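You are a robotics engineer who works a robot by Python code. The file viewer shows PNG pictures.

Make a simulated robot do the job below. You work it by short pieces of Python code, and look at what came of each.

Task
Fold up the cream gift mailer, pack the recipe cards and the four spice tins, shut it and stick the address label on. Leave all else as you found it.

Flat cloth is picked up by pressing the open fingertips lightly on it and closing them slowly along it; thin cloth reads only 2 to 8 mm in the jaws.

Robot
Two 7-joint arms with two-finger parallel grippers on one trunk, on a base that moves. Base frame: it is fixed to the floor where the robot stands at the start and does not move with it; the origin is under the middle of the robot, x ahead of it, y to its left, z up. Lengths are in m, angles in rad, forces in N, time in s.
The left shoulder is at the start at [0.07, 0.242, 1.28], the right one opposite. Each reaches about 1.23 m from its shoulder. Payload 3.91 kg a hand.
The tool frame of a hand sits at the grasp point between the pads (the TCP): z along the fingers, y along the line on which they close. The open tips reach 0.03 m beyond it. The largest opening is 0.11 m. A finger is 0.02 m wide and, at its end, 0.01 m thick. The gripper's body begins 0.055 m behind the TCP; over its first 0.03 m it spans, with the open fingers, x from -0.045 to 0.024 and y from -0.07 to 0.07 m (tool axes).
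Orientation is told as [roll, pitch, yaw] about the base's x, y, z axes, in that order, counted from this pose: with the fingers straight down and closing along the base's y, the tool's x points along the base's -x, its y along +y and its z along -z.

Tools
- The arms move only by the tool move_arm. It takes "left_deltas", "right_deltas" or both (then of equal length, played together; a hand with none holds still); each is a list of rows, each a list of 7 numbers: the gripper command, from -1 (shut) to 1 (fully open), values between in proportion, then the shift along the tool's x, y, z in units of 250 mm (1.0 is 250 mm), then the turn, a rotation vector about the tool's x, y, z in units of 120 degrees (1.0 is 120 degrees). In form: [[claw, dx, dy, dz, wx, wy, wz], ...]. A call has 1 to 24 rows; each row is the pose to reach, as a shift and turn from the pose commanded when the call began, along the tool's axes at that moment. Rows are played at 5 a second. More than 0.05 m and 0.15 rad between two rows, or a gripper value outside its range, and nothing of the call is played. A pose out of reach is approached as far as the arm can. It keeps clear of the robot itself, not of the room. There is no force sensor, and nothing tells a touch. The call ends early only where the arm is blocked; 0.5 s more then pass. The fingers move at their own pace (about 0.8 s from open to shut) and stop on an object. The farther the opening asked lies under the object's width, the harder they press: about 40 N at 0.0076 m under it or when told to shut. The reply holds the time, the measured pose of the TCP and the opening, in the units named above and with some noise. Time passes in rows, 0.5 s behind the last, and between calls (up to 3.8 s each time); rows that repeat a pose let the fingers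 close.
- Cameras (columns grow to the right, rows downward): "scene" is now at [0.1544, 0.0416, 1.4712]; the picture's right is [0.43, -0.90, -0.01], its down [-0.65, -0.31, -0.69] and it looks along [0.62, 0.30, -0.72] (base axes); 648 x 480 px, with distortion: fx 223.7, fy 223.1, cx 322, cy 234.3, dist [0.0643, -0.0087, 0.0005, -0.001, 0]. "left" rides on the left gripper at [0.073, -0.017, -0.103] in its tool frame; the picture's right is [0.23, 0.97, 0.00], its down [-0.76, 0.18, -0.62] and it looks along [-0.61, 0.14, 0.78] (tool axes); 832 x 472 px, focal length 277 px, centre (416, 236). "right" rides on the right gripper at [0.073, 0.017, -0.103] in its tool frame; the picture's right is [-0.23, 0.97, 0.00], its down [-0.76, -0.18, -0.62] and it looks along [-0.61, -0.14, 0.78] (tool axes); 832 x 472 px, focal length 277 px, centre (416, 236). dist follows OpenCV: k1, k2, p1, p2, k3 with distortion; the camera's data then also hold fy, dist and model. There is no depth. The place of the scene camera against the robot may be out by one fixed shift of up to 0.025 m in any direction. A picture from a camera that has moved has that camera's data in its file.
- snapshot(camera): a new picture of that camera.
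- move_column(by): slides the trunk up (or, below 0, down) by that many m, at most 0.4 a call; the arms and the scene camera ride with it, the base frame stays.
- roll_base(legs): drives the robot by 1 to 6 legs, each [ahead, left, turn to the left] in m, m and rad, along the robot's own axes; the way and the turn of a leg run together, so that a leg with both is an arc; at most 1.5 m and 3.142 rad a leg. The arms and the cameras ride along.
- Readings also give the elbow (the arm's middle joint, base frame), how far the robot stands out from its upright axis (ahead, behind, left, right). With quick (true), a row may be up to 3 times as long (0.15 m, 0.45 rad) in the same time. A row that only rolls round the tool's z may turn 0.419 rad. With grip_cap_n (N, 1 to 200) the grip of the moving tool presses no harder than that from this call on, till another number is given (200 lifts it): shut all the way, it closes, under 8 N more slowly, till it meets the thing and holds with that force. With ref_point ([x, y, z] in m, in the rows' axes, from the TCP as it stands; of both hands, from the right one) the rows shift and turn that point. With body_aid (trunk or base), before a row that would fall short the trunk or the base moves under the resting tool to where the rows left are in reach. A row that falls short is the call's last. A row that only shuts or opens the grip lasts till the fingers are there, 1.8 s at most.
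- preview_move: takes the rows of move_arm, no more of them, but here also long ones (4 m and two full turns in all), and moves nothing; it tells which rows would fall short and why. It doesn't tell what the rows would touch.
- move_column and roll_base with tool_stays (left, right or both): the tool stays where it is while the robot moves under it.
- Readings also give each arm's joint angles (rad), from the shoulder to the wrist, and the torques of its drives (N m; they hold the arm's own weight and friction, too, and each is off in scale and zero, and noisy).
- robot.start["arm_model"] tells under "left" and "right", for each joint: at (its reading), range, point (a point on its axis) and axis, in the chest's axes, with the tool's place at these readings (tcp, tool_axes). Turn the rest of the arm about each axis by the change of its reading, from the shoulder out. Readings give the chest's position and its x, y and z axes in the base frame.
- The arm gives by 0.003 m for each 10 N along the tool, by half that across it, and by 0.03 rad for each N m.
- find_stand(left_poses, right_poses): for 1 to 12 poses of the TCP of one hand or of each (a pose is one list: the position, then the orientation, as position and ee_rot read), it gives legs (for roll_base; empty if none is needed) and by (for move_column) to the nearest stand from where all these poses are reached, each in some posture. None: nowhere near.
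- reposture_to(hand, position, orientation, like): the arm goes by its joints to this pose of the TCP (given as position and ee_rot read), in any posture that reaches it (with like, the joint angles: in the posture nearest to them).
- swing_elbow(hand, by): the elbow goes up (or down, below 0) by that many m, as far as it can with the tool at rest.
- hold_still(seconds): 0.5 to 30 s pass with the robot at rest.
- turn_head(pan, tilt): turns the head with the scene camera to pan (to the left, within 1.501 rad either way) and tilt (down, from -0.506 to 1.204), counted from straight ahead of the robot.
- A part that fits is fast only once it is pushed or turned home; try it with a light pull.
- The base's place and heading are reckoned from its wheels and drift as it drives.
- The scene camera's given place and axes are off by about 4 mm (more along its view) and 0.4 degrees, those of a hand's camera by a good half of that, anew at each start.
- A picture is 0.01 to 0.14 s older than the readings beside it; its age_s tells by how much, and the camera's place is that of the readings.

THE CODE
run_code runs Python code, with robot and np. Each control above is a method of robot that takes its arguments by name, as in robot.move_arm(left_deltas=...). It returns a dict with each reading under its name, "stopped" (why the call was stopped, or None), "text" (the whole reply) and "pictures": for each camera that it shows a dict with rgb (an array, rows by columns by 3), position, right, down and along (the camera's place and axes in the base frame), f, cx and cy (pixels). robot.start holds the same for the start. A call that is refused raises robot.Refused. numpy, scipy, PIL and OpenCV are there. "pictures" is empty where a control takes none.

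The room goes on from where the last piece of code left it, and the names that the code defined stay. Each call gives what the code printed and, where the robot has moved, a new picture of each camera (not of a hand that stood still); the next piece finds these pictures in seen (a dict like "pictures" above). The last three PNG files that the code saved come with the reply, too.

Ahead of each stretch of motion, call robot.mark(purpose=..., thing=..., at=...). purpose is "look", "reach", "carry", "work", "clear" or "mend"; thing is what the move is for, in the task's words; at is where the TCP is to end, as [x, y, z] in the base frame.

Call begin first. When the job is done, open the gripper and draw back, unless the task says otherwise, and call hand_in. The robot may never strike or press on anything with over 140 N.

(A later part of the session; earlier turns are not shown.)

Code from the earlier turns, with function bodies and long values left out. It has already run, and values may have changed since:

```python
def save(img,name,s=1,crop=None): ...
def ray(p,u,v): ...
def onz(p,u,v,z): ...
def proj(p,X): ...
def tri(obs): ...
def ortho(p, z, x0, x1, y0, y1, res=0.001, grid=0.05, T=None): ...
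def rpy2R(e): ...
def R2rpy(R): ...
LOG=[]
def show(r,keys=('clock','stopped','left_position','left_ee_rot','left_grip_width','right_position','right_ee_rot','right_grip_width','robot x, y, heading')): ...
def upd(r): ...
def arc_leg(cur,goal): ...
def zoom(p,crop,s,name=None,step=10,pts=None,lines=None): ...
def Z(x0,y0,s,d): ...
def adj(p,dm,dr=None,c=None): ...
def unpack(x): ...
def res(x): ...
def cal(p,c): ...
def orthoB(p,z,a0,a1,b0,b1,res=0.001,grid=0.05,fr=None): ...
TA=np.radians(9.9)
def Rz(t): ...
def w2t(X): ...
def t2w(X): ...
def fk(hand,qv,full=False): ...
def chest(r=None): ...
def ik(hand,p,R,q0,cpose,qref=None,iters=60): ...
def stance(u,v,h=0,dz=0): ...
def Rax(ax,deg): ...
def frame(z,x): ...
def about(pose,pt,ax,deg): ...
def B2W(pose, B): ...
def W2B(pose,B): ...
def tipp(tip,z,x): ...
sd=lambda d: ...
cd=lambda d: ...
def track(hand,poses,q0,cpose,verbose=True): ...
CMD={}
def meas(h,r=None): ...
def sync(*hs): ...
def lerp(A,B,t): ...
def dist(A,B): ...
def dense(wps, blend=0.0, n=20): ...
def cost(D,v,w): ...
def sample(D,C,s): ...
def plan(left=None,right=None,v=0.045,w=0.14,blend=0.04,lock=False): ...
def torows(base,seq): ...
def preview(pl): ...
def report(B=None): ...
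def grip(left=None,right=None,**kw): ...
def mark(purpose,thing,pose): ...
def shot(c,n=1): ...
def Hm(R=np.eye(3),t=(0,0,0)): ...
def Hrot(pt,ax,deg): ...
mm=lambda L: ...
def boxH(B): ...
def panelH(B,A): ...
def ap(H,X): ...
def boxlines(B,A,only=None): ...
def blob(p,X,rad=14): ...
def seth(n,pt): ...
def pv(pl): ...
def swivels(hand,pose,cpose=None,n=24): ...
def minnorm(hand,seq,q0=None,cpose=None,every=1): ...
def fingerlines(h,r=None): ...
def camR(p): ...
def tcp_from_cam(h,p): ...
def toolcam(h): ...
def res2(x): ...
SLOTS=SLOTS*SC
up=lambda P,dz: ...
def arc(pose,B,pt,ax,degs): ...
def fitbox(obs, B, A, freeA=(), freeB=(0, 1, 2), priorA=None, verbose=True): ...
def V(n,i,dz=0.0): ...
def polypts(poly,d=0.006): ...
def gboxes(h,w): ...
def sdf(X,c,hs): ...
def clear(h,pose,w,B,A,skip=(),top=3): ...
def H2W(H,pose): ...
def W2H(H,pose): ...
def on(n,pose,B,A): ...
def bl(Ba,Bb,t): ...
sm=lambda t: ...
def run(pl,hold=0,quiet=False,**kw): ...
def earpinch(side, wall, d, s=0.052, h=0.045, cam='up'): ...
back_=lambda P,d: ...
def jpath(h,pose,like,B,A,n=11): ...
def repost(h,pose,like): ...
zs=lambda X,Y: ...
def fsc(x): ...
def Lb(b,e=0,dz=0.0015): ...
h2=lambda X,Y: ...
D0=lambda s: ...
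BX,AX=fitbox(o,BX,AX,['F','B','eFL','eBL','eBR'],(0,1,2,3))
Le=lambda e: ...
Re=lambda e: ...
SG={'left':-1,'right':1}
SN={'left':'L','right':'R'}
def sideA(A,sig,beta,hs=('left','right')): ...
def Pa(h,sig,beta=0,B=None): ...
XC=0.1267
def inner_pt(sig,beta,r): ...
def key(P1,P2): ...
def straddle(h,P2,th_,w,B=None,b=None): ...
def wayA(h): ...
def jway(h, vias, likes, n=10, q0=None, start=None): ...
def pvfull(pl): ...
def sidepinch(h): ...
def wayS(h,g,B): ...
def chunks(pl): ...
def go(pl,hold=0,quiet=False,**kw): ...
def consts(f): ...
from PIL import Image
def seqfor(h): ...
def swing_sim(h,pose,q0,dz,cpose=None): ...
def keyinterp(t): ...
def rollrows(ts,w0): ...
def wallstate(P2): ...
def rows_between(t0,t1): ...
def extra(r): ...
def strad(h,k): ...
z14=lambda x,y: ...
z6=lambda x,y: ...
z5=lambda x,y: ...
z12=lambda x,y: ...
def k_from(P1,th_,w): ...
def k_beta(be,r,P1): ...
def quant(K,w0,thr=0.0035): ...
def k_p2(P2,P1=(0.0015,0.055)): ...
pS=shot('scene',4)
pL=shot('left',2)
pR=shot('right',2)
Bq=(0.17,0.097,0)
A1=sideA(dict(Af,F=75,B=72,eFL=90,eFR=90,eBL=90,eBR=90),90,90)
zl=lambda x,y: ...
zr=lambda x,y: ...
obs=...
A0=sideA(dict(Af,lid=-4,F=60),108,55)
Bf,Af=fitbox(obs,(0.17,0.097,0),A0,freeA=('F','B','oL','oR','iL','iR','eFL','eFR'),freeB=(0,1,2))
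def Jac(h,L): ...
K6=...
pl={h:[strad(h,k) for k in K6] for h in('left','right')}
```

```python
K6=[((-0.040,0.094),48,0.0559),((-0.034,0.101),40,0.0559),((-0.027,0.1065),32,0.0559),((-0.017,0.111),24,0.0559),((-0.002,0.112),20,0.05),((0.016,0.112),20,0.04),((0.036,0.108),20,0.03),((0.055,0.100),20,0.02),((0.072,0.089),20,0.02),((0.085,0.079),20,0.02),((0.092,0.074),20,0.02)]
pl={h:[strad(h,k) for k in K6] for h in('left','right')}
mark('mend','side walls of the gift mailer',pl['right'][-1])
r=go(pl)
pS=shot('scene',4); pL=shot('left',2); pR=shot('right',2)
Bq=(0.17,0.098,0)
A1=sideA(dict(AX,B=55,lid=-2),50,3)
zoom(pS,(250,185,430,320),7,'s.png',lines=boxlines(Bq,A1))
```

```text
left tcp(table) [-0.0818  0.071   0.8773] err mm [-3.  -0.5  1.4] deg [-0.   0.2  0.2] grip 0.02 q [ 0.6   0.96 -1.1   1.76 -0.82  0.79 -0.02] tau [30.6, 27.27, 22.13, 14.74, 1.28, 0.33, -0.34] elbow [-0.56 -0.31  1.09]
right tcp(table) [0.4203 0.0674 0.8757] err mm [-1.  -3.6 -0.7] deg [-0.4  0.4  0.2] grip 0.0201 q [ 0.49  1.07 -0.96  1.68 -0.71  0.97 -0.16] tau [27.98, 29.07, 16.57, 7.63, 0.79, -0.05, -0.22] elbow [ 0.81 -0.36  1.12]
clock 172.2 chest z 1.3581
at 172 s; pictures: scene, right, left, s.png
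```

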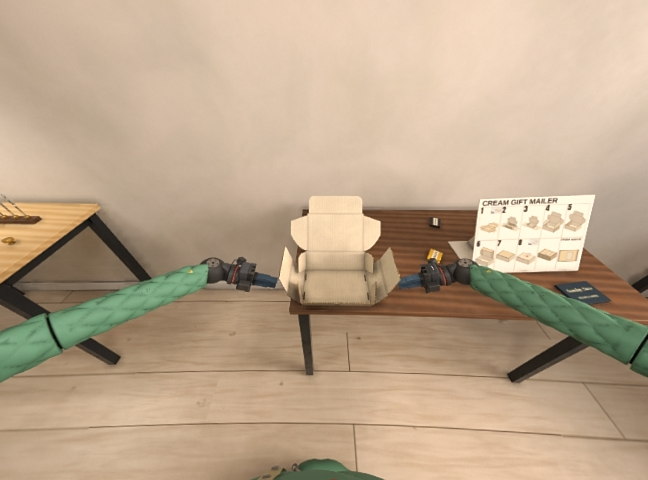

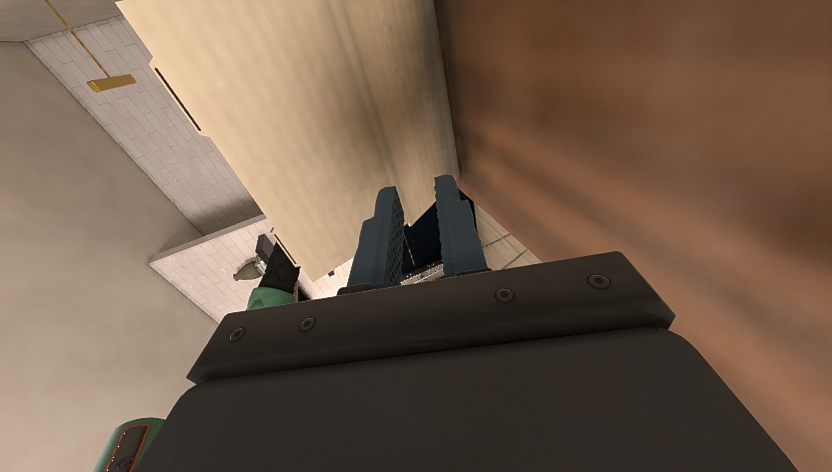

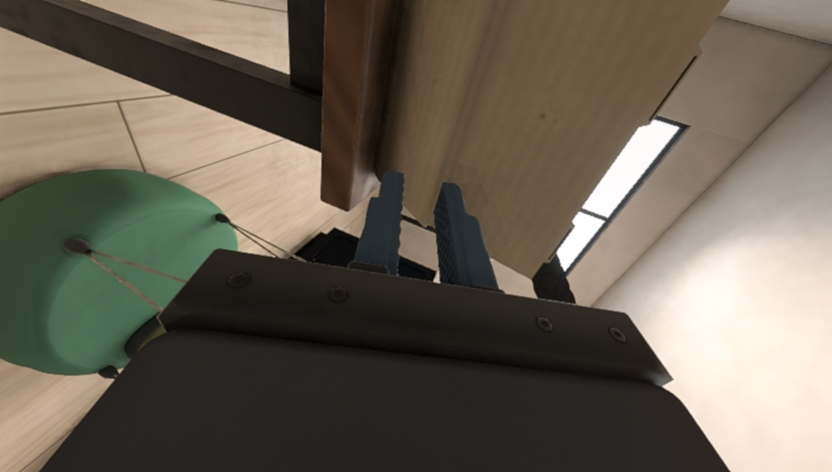

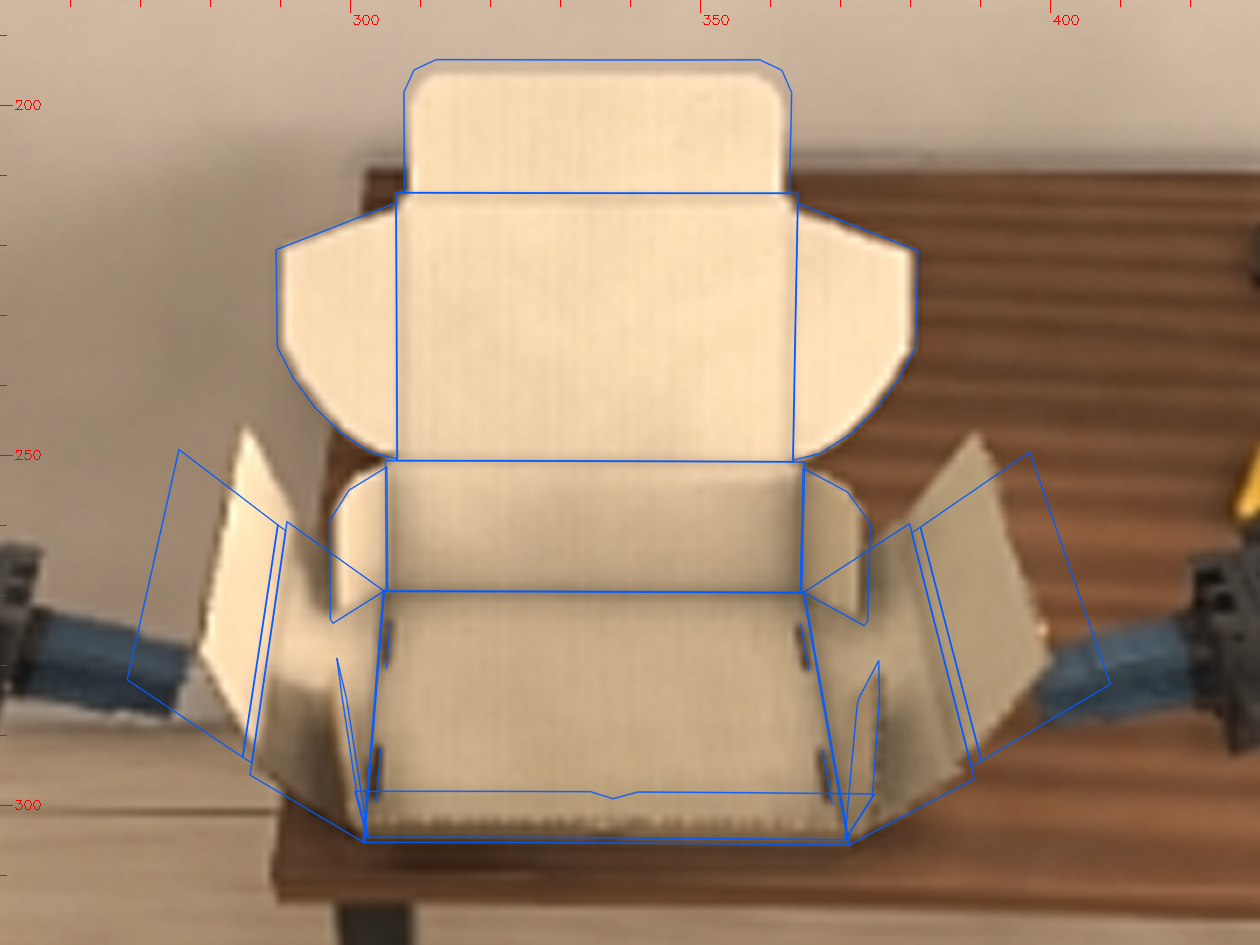

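```python
zoom(pS,(270,235,410,315),10,'s.png',step=5)
zoom(pL,(360,0,760,300),3.5,'l.png')
zoom(pR,(90,0,490,300),3.5,'r.png')
```

```text
at 172 s; pictures: s.png, l.png, r.png
```

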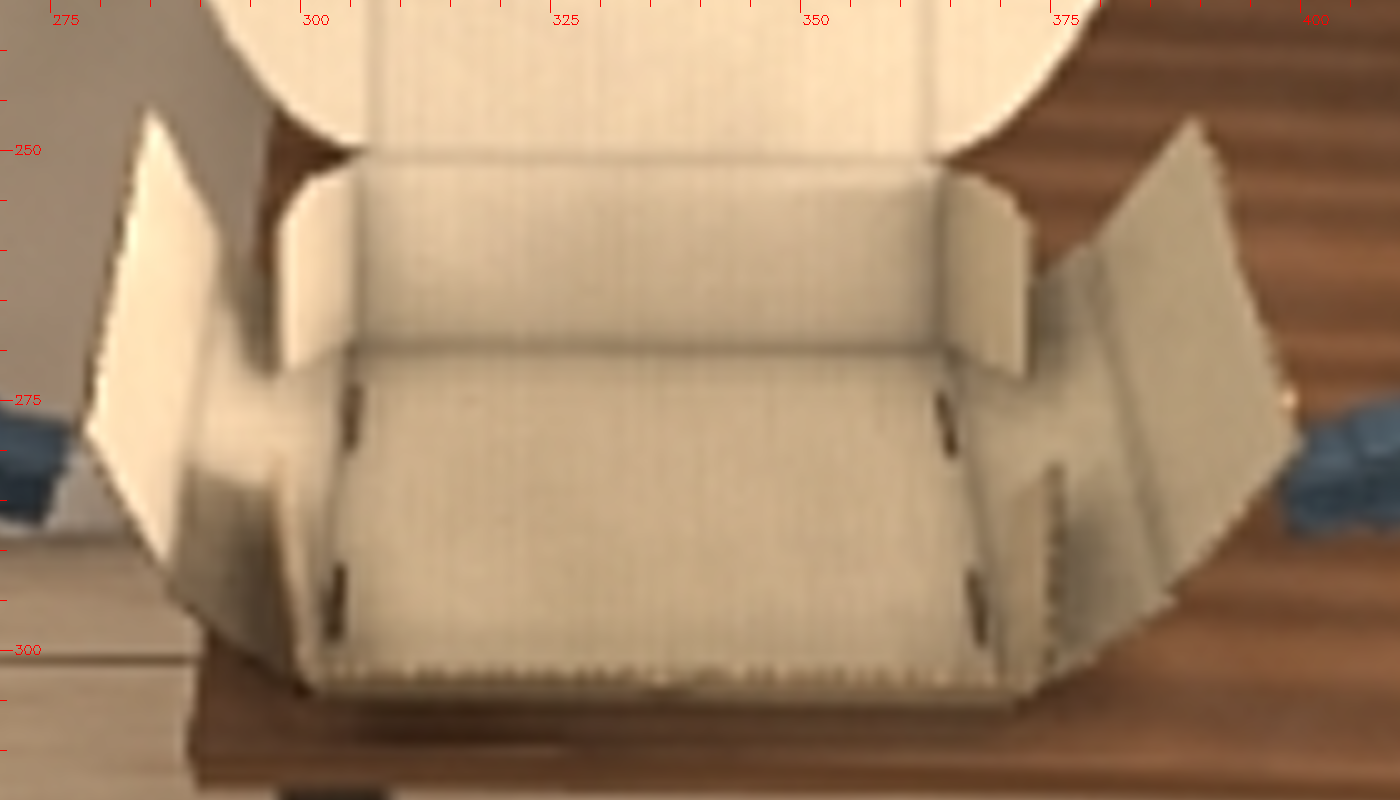

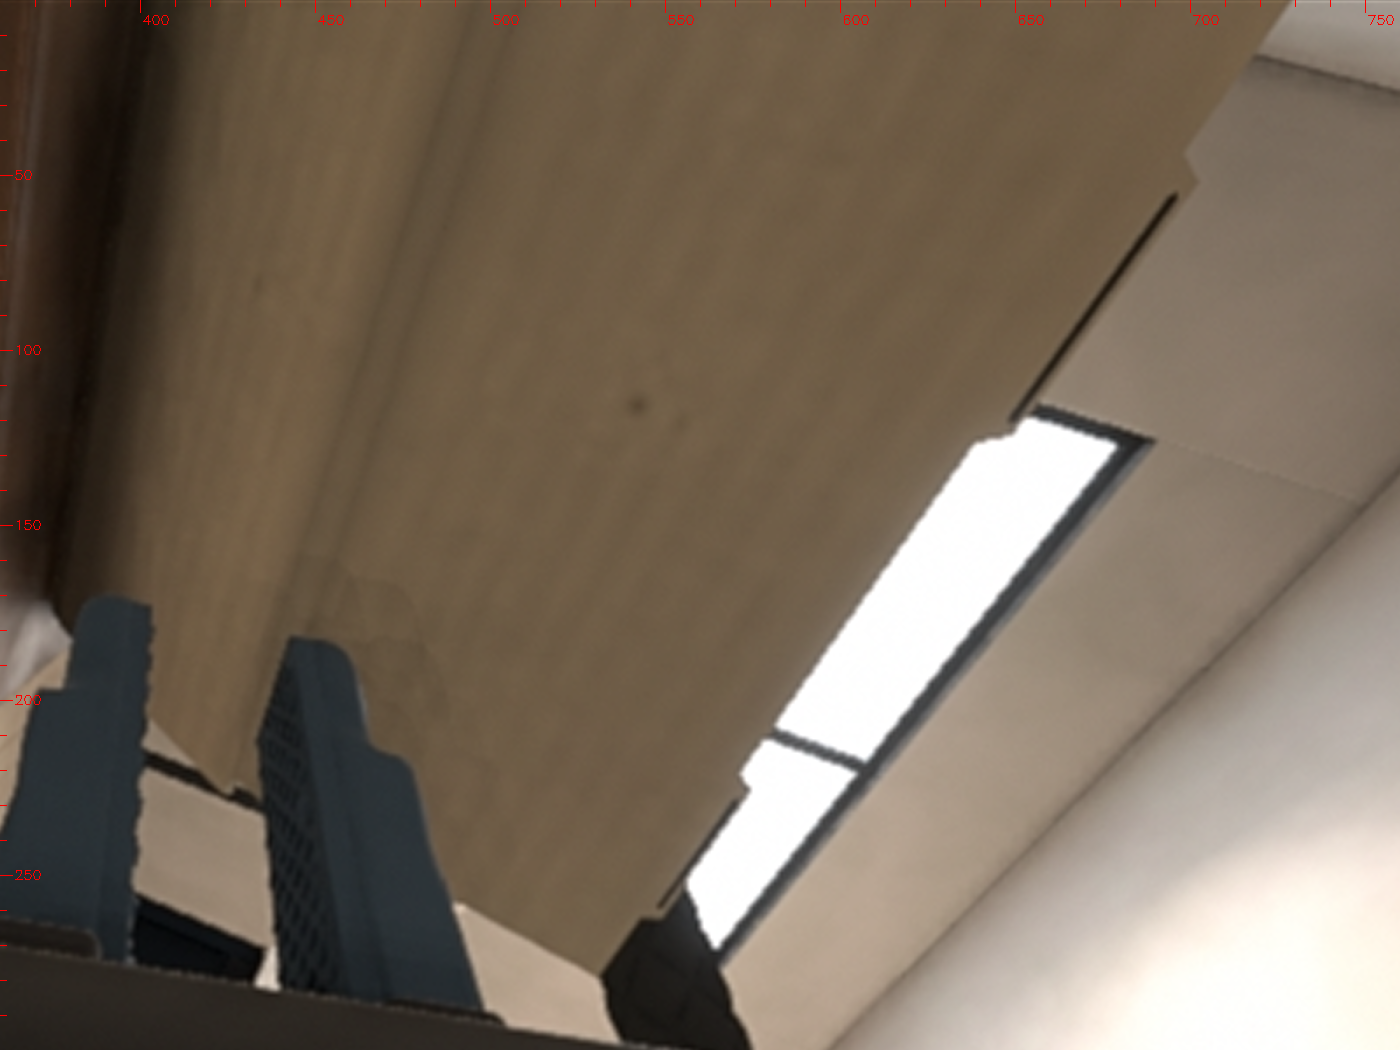

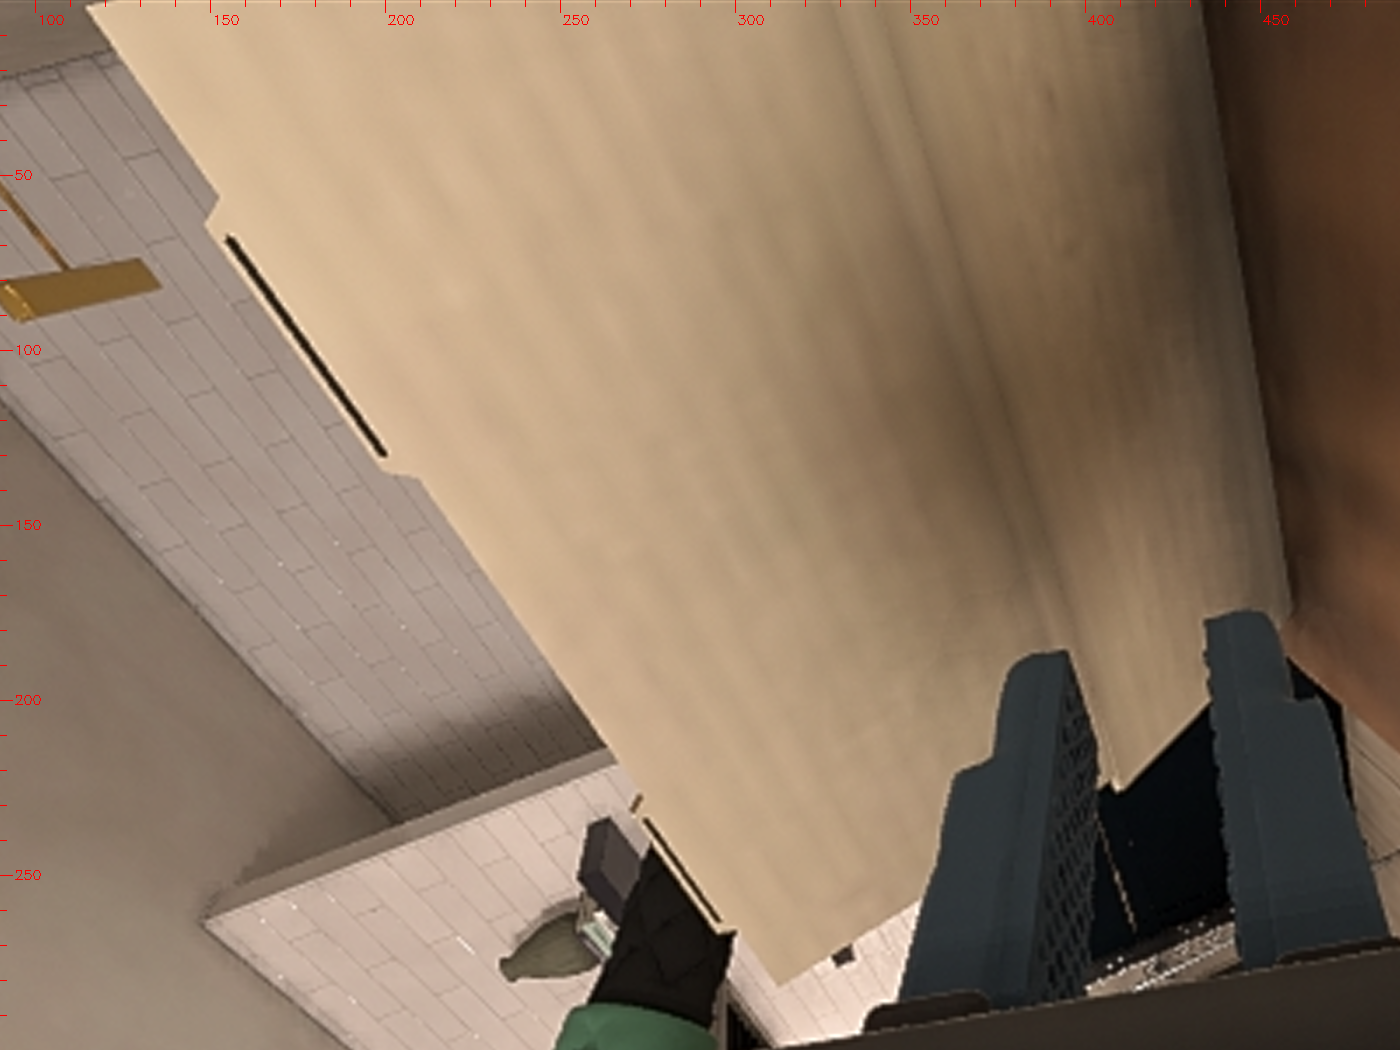

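```python
z10=lambda x,y:(270+x/10,235+y/10); zl=lambda x,y:(360+x/3.5,y/3.5); zr=lambda x,y:(90+x/3.5,y/3.5)
obs=[(pS,'iL',V('iL',2),*z10(150,106)),(pS,'iL',V('iL',1),*z10(82,432)),(pS,'iR',V('iR',2),*z10(1195,115)),(pS,'iR',V('iR',1),*z10(1300,440)),
(pS,'oR',V('oR',1),*z10(1172,602)),(pS,'oL',V('oL',1),*z10(168,592),2),
(pS,'base',SLOTS[0],*z10(338,602)),(pS,'base',SLOTS[1],*z10(353,417)),(pS,'base',SLOTS[2],*z10(977,607)),(pS,'base',SLOTS[3],*z10(947,425)),
(pS,'F',np.array([0.05,-0.1614,0]),*z10(810,680),np.array([50,1])),
(pL,'oL',V('oL',1,-0.001),*zl(228,797),1.5),(pL,'iL',V('iL',1,-0.001),*zl(601,975),1.5),
(pR,'oR',V('oR',1,-0.001),*zr(1120,792),1.5),(pR,'iR',V('iR',1,-0.001),*zr(778,985),1.5),(pR,'iR',V('iR',2,-0.001),*zr(86,6),1.5),
(pR,'oR',V('oR',0,-0.001),*zr(1290,612),2),(pL,'oL',V('oL',0,-0.001),*zl(52,605),3),
(pL,'iL',np.array([-0.294,0.0,-0.001]),*zl(855,607),np.array([2,60])),
]
A0=sideA(dict(AX,lid=-3,F=63,B=54),52,27)
Bf,Af=fitbox(obs,(0.17,0.098,0),A0,freeA=('F','oL','oR','iL','iR'),freeB=(0,1,2))
Hs=panelH(Bf,Af)
def onpanel(p,n,u,v,dz=-0.001):
    o,d=ray(p,u,v); Hi=np.linalg.inv(Hs[n]); o=ap(Hi,o); d=Hi[:3,:3]@d; return o+d*(dz-o[2])/d[2]
for x,y in[(86,6),(218,197),(206,226),(386,472),(418,478),(640,795),(720,930),(735,931),(778,985)]: print('R',np.round(onpanel(pR,'iR',*zr(x,y))*1000,1))
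for x,y in[(1186,152),(1197,182),(1015,432),(975,443),(741,775),(750,790),(662,918),(640,918),(601,975)]: print('L',np.round(onpanel(pL,'iL',*zl(x,y))*1000,1))
for h,p in(('left',pL),('right',pR)): print(h,np.round(W2B(tcp_from_cam(h,p),Bf)[0],4),np.round(W2B(CMD[h],Bf)[0],4))
```

```text
B [ 0.167   0.0991 -0.7331  0.      0.      0.    ] A {'F': 64.0, 'B': 54.0, 'eFR': 78.0, 'eFL': 78.0, 'eBR': 72.0, 'eBL': 70.0, 'lid': -3.0, 'oL': 57.9, 'sL': 13.5, 'iL': 5.4, 'oR': 52.8, 'sR': 13.5, 'iR': 6.9} res [ 0.  -1.   0.2 -1.   0.3  0.4 -0.3  1.1  0.2  0.9  0.  -0.2 -0.7 -0.1 -0.5 -0.  -0.5  0.4 -0.4  0.   0.   0.  -0.2 -0.4  0.2  0.3  0.8  0.2 -0.7 -0.  -0.8  0.2 -1.1  0.4 -1.2  1.3 -0.5  0.1]
R [293.7  75.2  -1. ]
R [293.9  58.7  -1. ]
R [296.7  56.6  -1. ]
R [296.5  28.5  -1. ]
R [293.8  26.6  -1. ]
R [294.  -27.1  -1. ]
R [296.2 -57.8  -1. ]
R [294.2 -59.7  -1. ]
R [293.5 -75.8  -1. ]
L [-293.4   58.9   -1. ]
L [-296.1   56.7   -1. ]
L [-296.2   29.3   -1. ]
L [-293.1   26.7   -1. ]
L [-293.3  -27.2   -1. ]
L [-295.8  -28.8   -1. ]
L [-296.5  -57.6   -1. ]
L [-293.5  -59.8   -1. ]
L [-293.7  -75.    -1. ]
left [-0.2465 -0.0321  0.0753] [-0.2454 -0.0308  0.0749]
right [ 0.2557 -0.0254  0.0745] [ 0.2547 -0.0249  0.0754]
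at 172 s; pictures: none, as the robot has not moved
```

```python
Bn=(0.1685,0.099,0.0); BS2=-0.012; LEAN=8
OFF={'left':np.array([0.001,0.001,-0.0003]),'right':np.array([0.0,0.001,0.001])}
def strad2(h,k,lean=None,b=None,B=None):
    P2,th_,w=k; lean=LEAN if lean is None else lean; s=SG[h]; e=np.array([-sd(th_),cd(th_)]); c=np.array(P2)-e*w/2
    z0=np.array([-s*cd(th_),0,-sd(th_)]); z=cd(lean)*z0+sd(lean)*np.array([0,1,0])
    p,R=B2W(tipp([s*(XC+c[0]),BS2 if b is None else b,c[1]],z,[0,1,0]),B or Bn)
    return (p+Rz(TA)@OFF[h],R,w)
def k_edge(be,d,bias,w,P1x=0.003):
    tip=inner_pt(90,be,0.0787-bias); th_=45.
    for i in range(50):
        P2=tip+d*np.array([-cd(th_),-sd(th_)]); th_=np.degrees(np.arcsin(np.clip((P1x-P2[0])/w,-1,1)))
    return (tuple(P2),float(th_),w)
def show(K):
    for k in K:
        e=np.array([-sd(k[1]),cd(k[1])]); print(np.round(k[0],4),np.round(np.array(k[0])-e*k[2],4),round(k[1],1),round(k[2],4))
K7=[k_from((0.108,0.057),18,0.030),k_from((0.116,0.059),16,0.060),k_from((0.116,0.060),15,0.088),k_from((0.106,0.061),15,0.11),k_from((0.080,0.061),15,0.11),k_from((0.056,0.061),15,0.11),
    k_from((0.042,0.064),16,0.11),k_from((0.029,0.067),17.5,0.11),k_from((0.017,0.068),19,0.11),k_from((0.008,0.067),20,0.11),k_from((0.003,0.065),21,0.11)]
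show(K7); print()
show([k_edge(20,0.008,0,0.11)])
for h in('left','right'):
    n=len(K7)
    seq=[strad2(h,k,lean=LEAN*min(1,(i+1)/4),b=-0.030+(BS2+0.030)*min(1,(i+1)/4)) for i,k in enumerate(K7)]
    print(h,[tuple(np.round(dist(a,b),3)) for a,b in zip([CMD[h]]+seq[:-1],seq)][:5])
    for k,ps in zip(K7,seq):
        e=np.array([-sd(k[1]),cd(k[1])]); P1=np.array(k[0])-e*k[2]; A=dict(Af); n_=SN[h]
        A['o'+n_]=max(Af['o'+n_],np.degrees(np.arctan2(P1[1],P1[0]))+2)
        print(round(A['o'+n_]),clear(h,ps[:2],k[2],Bf if A['o'+n_]<60 else Bn,A,top=4))
```

```text
[0.0987 0.0855] [0.108 0.057] 18 0.03
[0.0995 0.1167] [0.116 0.059] 16 0.06
[0.0932 0.145 ] [0.116 0.06 ] 15 0.088
[0.0775 0.1673] [0.106 0.061] 15 0.11
[0.0515 0.1673] [0.08  0.061] 15 0.11
[0.0275 0.1673] [0.056 0.061] 15 0.11
[0.0117 0.1697] [0.042 0.064] 16 0.11
[-0.0041  0.1719] [0.029 0.067] 17.5 0.11
[-0.0188  0.172 ] [0.017 0.068] 19 0.11
[-0.0296  0.1704] [0.008 0.067] 20 0.11
[-0.0364  0.1677] [0.003 0.065] 21 0.11

[-0.0343  0.1602] [0.003  0.0567] 19.8 0.11
left [(np.float64(0.012), np.float64(0.049)), (np.float64(0.017), np.float64(0.049)), (np.float64(0.015), np.float64(0.039)), (np.float64(0.018), np.float64(0.035)), (np.float64(0.026), np.float64(0.0))]
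58 [(40, 'iL', 'tip+'), (49, 'sL', 'tip+'), (53, 'oL', 'tip+'), (78, 'eFL', 'tip+')]
58 [(34, 'iL', 'tip+'), (63, 'sL', 'tip+'), (68, 'oL', 'tip-'), (86, 'eFL', 'tip+')]
58 [(22, 'iL', 'tip+'), (67, 'sL', 'tip-'), (68, 'oL', 'tip-'), (90, 'table', 'tip-')]
58 [(16, 'iL', 'tip+'), (57, 'sL', 'tip-'), (58, 'oL', 'tip-'), (83, 'table', 'tip-')]
58 [(17, 'iL', 'tip+'), (32, 'oL', 'tip-'), (32, 'sL', 'tip-'), (61, 'eFL', 'tip-')]
58 [(11, 'oL', 'tip-'), (11, 'sL', 'tip-'), (15, 'iL', 'tip-'), (37, 'eFL', 'tip-')]
59 [(0, 'oL', 'tip-'), (4, 'sL', 'tip-'), (9, 'iL', 'tip-'), (23, 'eFL', 'tip-')]
69 [(1, 'oL', 'tip-'), (8, 'sL', 'tip-'), (13, 'iL', 'tip-'), (14, 'eFL', 'tip-')]
78 [(0, 'oL', 'tip-'), (5, 'eFL', 'tip-'), (10, 'sL', 'tip-'), (14, 'iL', 'fin+')]
85 [(0, 'oL', 'tip-'), (4, 'eFL', 'tip-'), (10, 'iL', 'tip+'), (13, 'sL', 'tip-')]
89 [(-1, 'oL', 'tip-'), (3, 'eFL', 'tip-'), (7, 'iL', 'tip+'), (15, 'sL', 'tip-')]
right [(np.float64(0.009), np.float64(0.049)), (np.float64(0.017), np.float64(0.049)), (np.float64(0.015), np.float64(0.039)), (np.float64(0.018), np.float64(0.035)), (np.float64(0.026), np.float64(0.0))]
53 [(35, 'iR', 'tip-'), (40, 'table', 'body'), (49, 'sR', 'tip-'), (54, 'oR', 'tip-')]
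53 [(26, 'iR', 'tip-'), (50, 'table', 'fin+'), (65, 'sR', 'tip+'), (67, 'oR', 'tip+')]
53 [(17, 'iR', 'tip-'), (50, 'table', 'fin+'), (64, 'sR', 'tip+'), (66, 'oR', 'tip+')]
53 [(20, 'iR', 'tip-'), (51, 'table', 'fin+'), (54, 'sR', 'tip+'), (56, 'oR', 'tip+')]
53 [(25, 'iR', 'tip-'), (29, 'sR', 'tip+'), (30, 'oR', 'tip+'), (51, 'table', 'fin+')]
53 [(7, 'oR', 'tip+'), (7, 'sR', 'tip+'), (9, 'iR', 'tip+'), (42, 'eFR', 'tip+')]
59 [(2, 'oR', 'tip+'), (4, 'sR', 'tip+'), (9, 'iR', 'tip+'), (29, 'eFR', 'tip+')]
69 [(1, 'oR', 'tip+'), (7, 'sR', 'tip+'), (12, 'iR', 'tip+'), (16, 'eFR', 'tip+')]
78 [(1, 'oR', 'tip+'), (6, 'eFR', 'tip+'), (9, 'sR', 'tip+'), (15, 'iR', 'tip-')]
85 [(1, 'oR', 'tip+'), (4, 'eFR', 'tip+'), (11, 'iR', 'tip-'), (12, 'sR', 'tip+')]
89 [(0, 'oR', 'tip+'), (4, 'eFR', 'tip+'), (8, 'iR', 'tip-'), (15, 'sR', 'tip+')]
at 172 s; pictures: none, as the robot has not moved
```

```python
pl={h:[strad2(h,k,lean=LEAN*min(1,(i+1)/4),b=-0.030+(BS2+0.030)*min(1,(i+1)/4)) for i,k in enumerate(K7)] for h in('left','right')}
mark('work','side walls of the gift mailer',pl['right'][-1])
r=go(pl)
pS=shot('scene',4); pL=shot('left',2); pR=shot('right',2)
A1=sideA(dict(Af,eFL=90,eFR=90,eBL=90,eBR=90),89,20)
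zoom(pS,(270,215,410,320),9,'s.png',lines=boxlines(Bn,A1))
zoom(pL,(200,0,700,330),3,'l.png',lines=boxlines(Bn,A1,only=['oL','sL','iL']))
zoom(pR,(130,0,630,330),3,'r.png',lines=boxlines(Bn,A1,only=['oR','sR','iR']))
```

```text
left tcp(table) [0.0305 0.0841 0.9282] err mm [-1.3  0.3  0.5] deg [-0.2 -0.  -0.1] grip 0.1095 q [ 0.78  0.9  -1.29  1.9  -1.03  0.47  0.29] tau [33.54, 16.84, 21.94, 15.98, 1.08, 0.03, -0.31] elbow [-0.54 -0.25  1.11]
right tcp(table) [0.3052 0.0815 0.9284] err mm [-1.  -2.4 -0.6] deg [-0.4  0.  -0. ] grip 0.11 q [ 0.6   1.03 -1.06  1.88 -0.89  0.64  0.11] tau [28.45, 24.63, 15.63, 9.31, 0.4, -0.31, -0.27] elbow [ 0.8  -0.32  1.12]
clock 175.6 chest z 1.3582
at 176 s; pictures: scene, right, left, s.png, l.png, r.png
```

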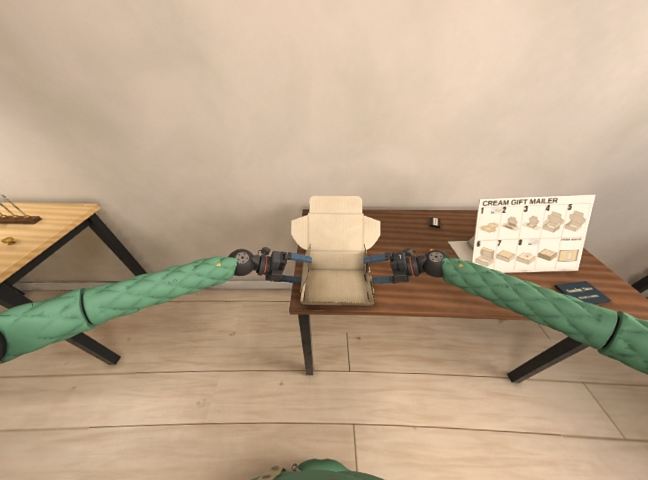

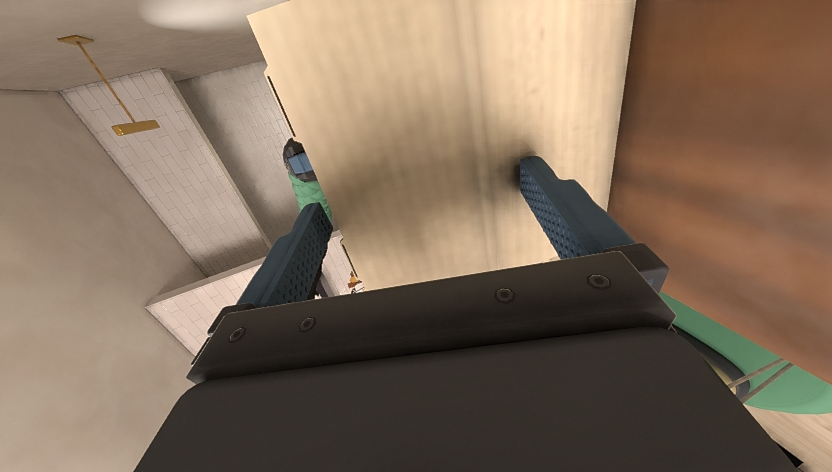

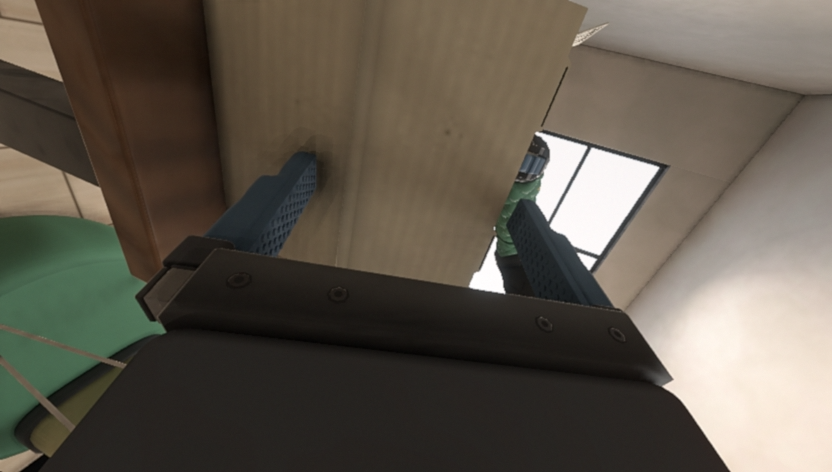

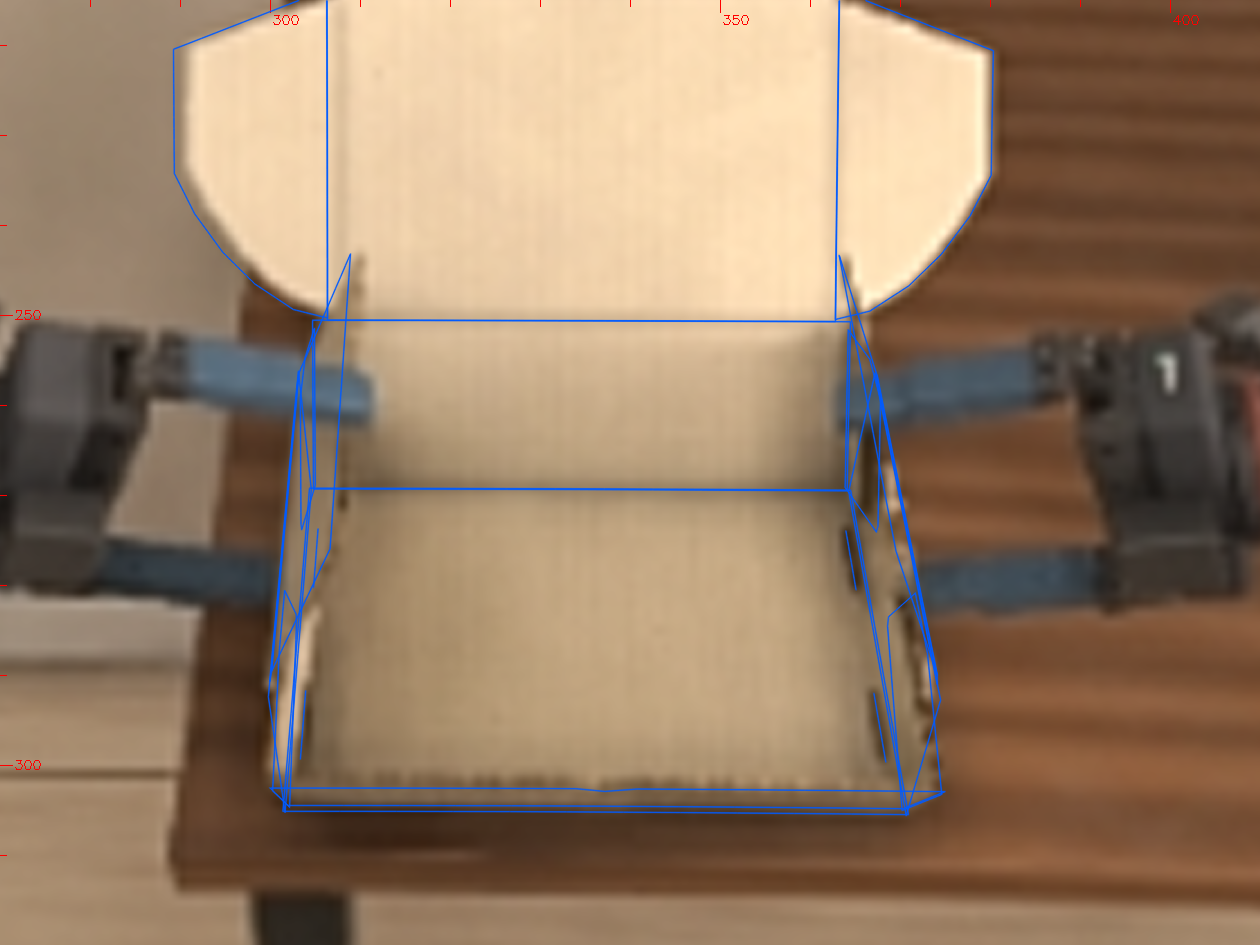

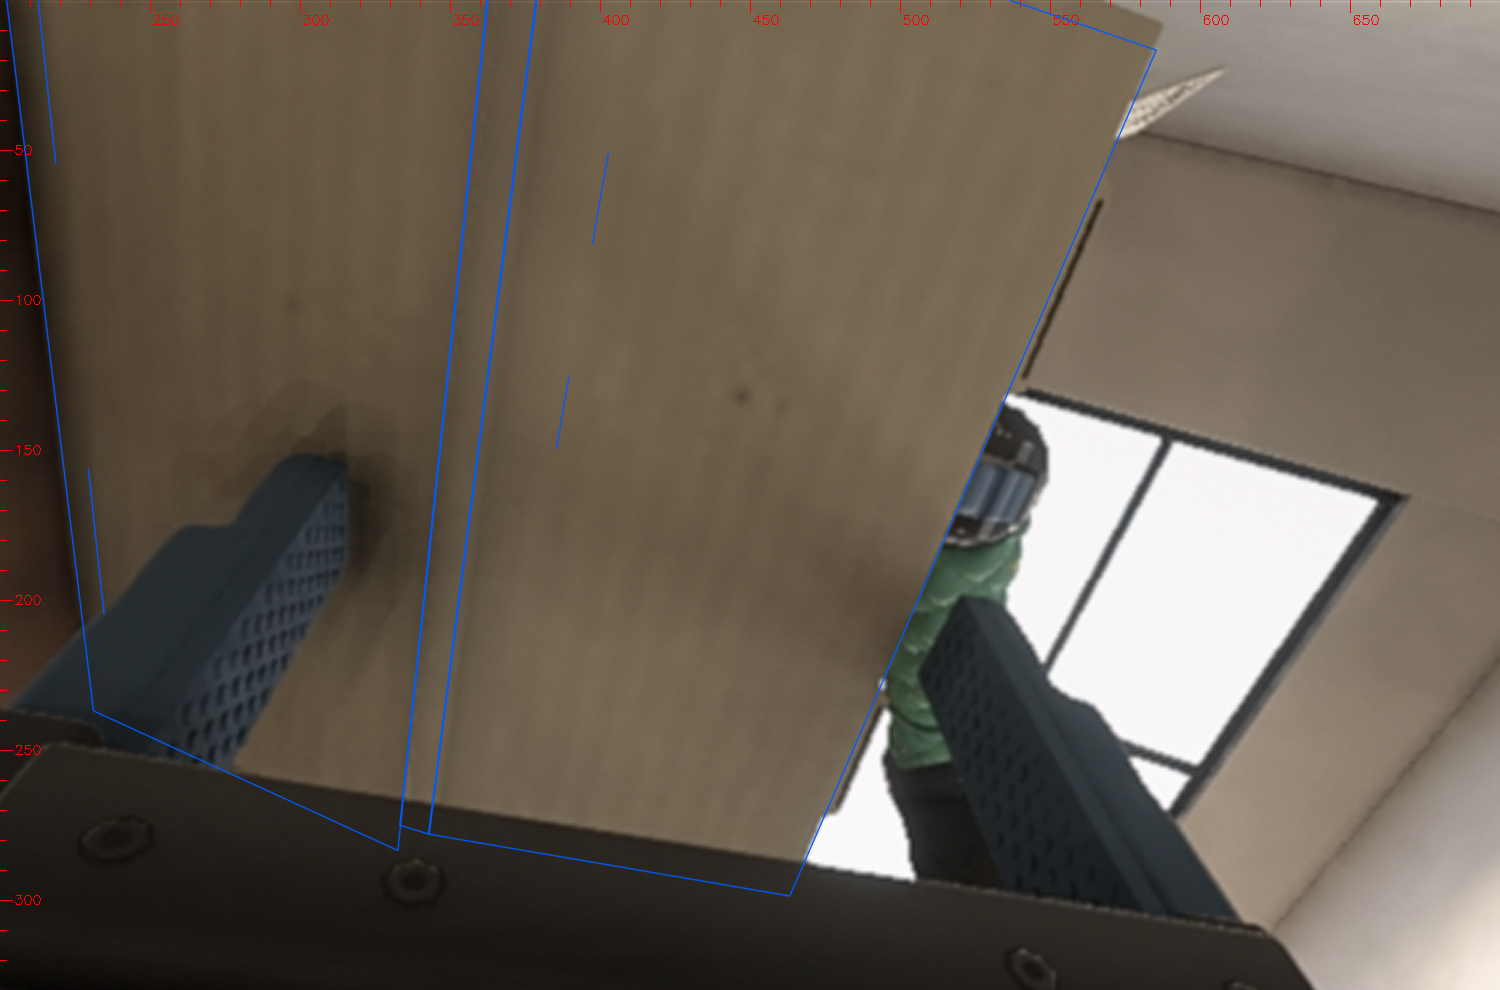

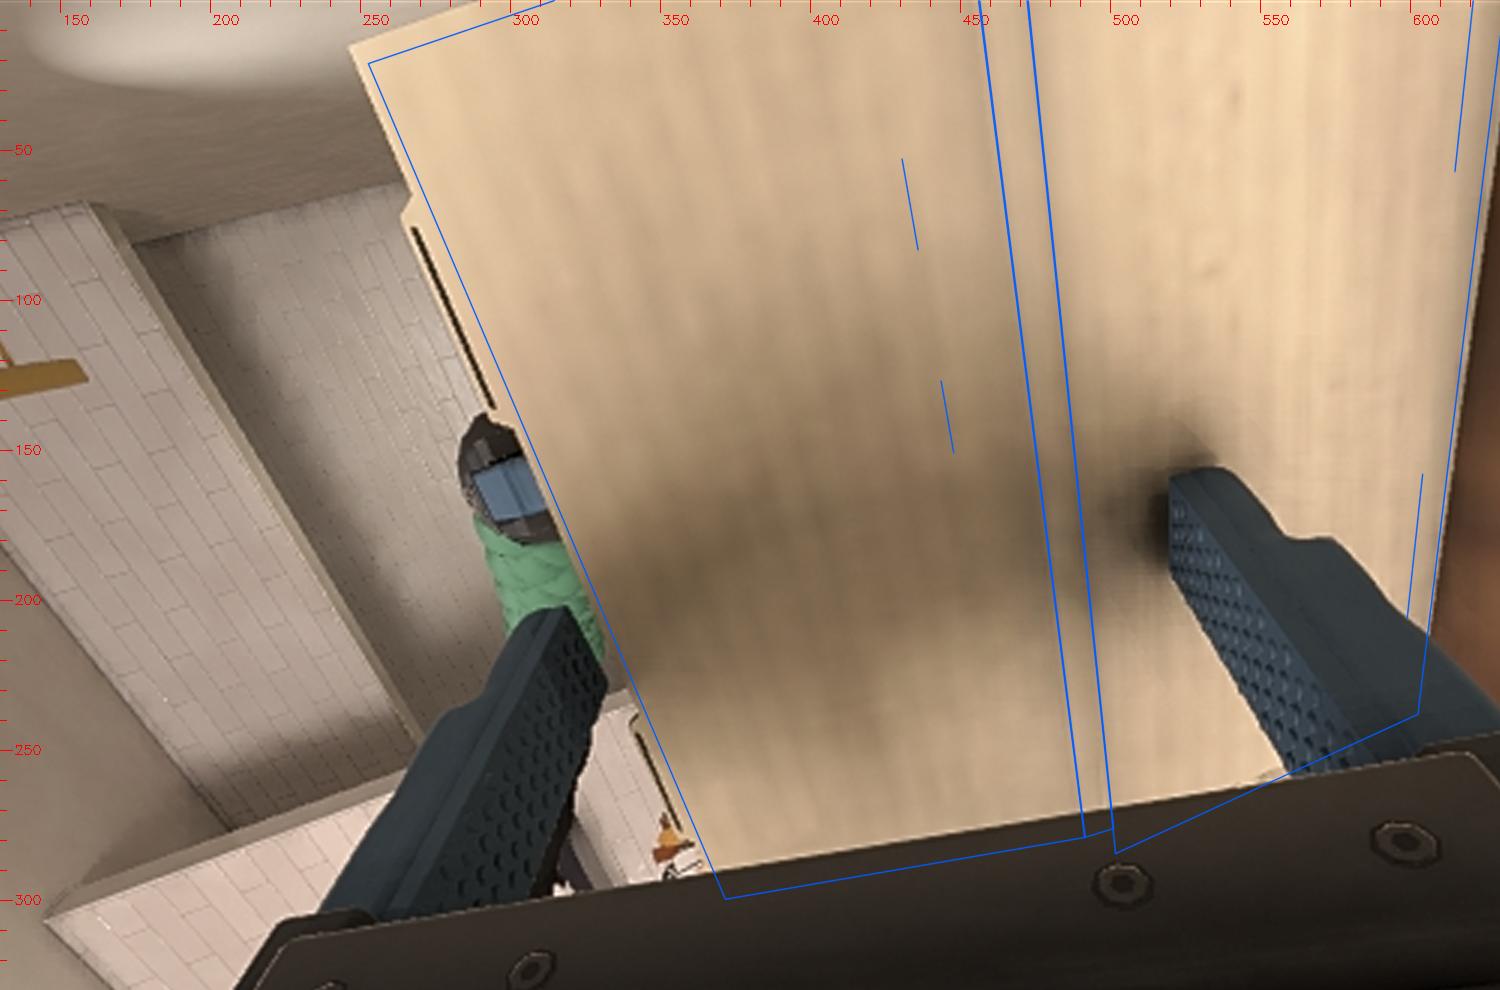

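```python
zl=lambda x,y:(200+x/3,y/3); zr=lambda x,y:(130+x/3,y/3); z9=lambda x,y:(270+x/9,215+y/9)
E=lambda s,r,b:np.array([s*r,b,-0.001])
obs=[(pL,'iL',E(-1,0.2937,0.0752),*zl(1161,23)),(pL,'iL',E(-1,0.2963,0.0567),*zl(1112,198),2),(pL,'iL',E(-1,0.2937,0.0267),*zl(1003,398)),(pL,'iL',E(-1,0.2937,-0.0271),*zl(879,680)),(pL,'iL',E(-1,0.2963,-0.0577),*zl(836,811)),
(pR,'iR',E(1,0.2937,0.0752),*zr(349,46)),(pR,'iR',E(1,0.2937,0.0588),*zr(412,195)),(pR,'iR',E(1,0.2965,0.0567),*zr(401,216)),(pR,'iR',E(1,0.2937,0.0267),*zr(514,428)),(pR,'iR',E(1,0.2937,-0.0271),*zr(637,712)),(pR,'iR',E(1,0.2963,-0.0577),*zr(682,836)),
(pL,'oL',np.array([-0.1267,0.0,-0.001]),*zl(45,320),np.array([2,60])),(pR,'oR',np.array([0.1267,0.0,-0.001]),*zr(1466,330),np.array([2,60])),
(pL,'sL',np.array([-0.2153,0.0,-0.001]),*zl(478,420),np.array([3,60])),(pR,'sR',np.array([0.2153,0.0,-0.001]),*zr(1072,420),np.array([3,60])),
(pS,'base',SLOTS[3],*z9(852,560)),(pS,'base',SLOTS[2],*z9(882,725)),(pS,'iL',V('iL',2),*z9(360,255)),(pS,'iR',V('iR',2),*z9(845,258))]
Bf,Af=fitbox(obs,Bn,A1,freeA=('oL','oR','iL','iR'),freeB=(0,1,2,3,4))
Hs=panelH(Bf,Af)
for h,p in(('left',pL),('right',pR)):
    T=tcp_from_cam(h,p); s=SG[h]
    X=(ap(Hs['i'+SN[h]],np.array([E(s,0.2937,b) for b in(-0.022,-0.012,-0.002)]))-T[0])@T[1]
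    print(h,'edge in tool',np.round(X*1000,1).tolist(),'gap mm',np.round((0.055-abs(X[1,1]))*1000,1),'overlap mm',np.round((0.03-X[1,2])*1000,1),'tcp err',np.round((T[0]-CMD[h][0])@Rz(TA)*1000,1))
    Y=W2B((ap(Hs['i'+SN[h]],E(s,0.2937,-0.012)),np.eye(3)),Bn)[0]; print('  tip x,z',round(s*Y[0]-XC,4),round(Y[2],4),'b',round(Y[1],4))
print(inner_pt(90,20,0.0784))
```

```text
B [ 0.1689  0.1021 -0.7101  0.0029  0.0935  0.    ] A {'F': 64.0, 'B': 54.0, 'eFR': 90.0, 'eFL': 90.0, 'eBR': 90.0, 'eBL': 90.0, 'lid': -3.0, 'oL': 87.9, 'sL': 10.0, 'iL': 17.6, 'oR': 86.0, 'sR': 10.0, 'iR': 17.1} res [ 0.6  0.3 -0.5 -1.5 -0.5 -0.1 -0.3  1.1 -0.1 -0.6 -0.2 -0.3  0.3 -0.6  0.5  0.   0.4  0.1  0.8  0.6 -0.3  0.6  0.5 -0.1 -0.4  0.   0.9  0.2 -3.1  0.4  0.1 -0.7 -0.3 -0.5  0.9 -0.9 -0.3 -0.9]
left edge in tool [[-5.2, 48.0, 26.0], [4.7, 48.1, 27.4], [14.6, 48.2, 28.9]] gap mm 6.9 overlap mm 2.6 tcp err [-1.  -1.2  0.4]
  tip x,z -0.0309 0.1625 b -0.0079
right edge in tool [[-8.5, -45.6, 19.9], [1.4, -45.6, 21.1], [11.3, -45.7, 22.4]] gap mm 9.4 overlap mm 8.9 tcp err [0.1 0.2 0.5]
  tip x,z -0.0245 0.1637 b -0.0104
[-0.0267  0.1626]
at 176 s; pictures: none, as the robot has not moved
```

```python
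pL=shot('left',4); pR=shot('right',4)
a=zoom(pL,(520,0,610,150),7,None,step=5); b=zoom(pL,(450,150,540,300),7,None,step=5); Image.fromarray(np.hstack([a,b])).save('l.png')
a=zoom(pR,(230,0,320,150),7,None,step=5); b=zoom(pR,(290,150,380,300),7,None,step=5); Image.fromarray(np.hstack([a,b])).save('r.png')
```

```text
at 176 s; pictures: l.png, r.png
```

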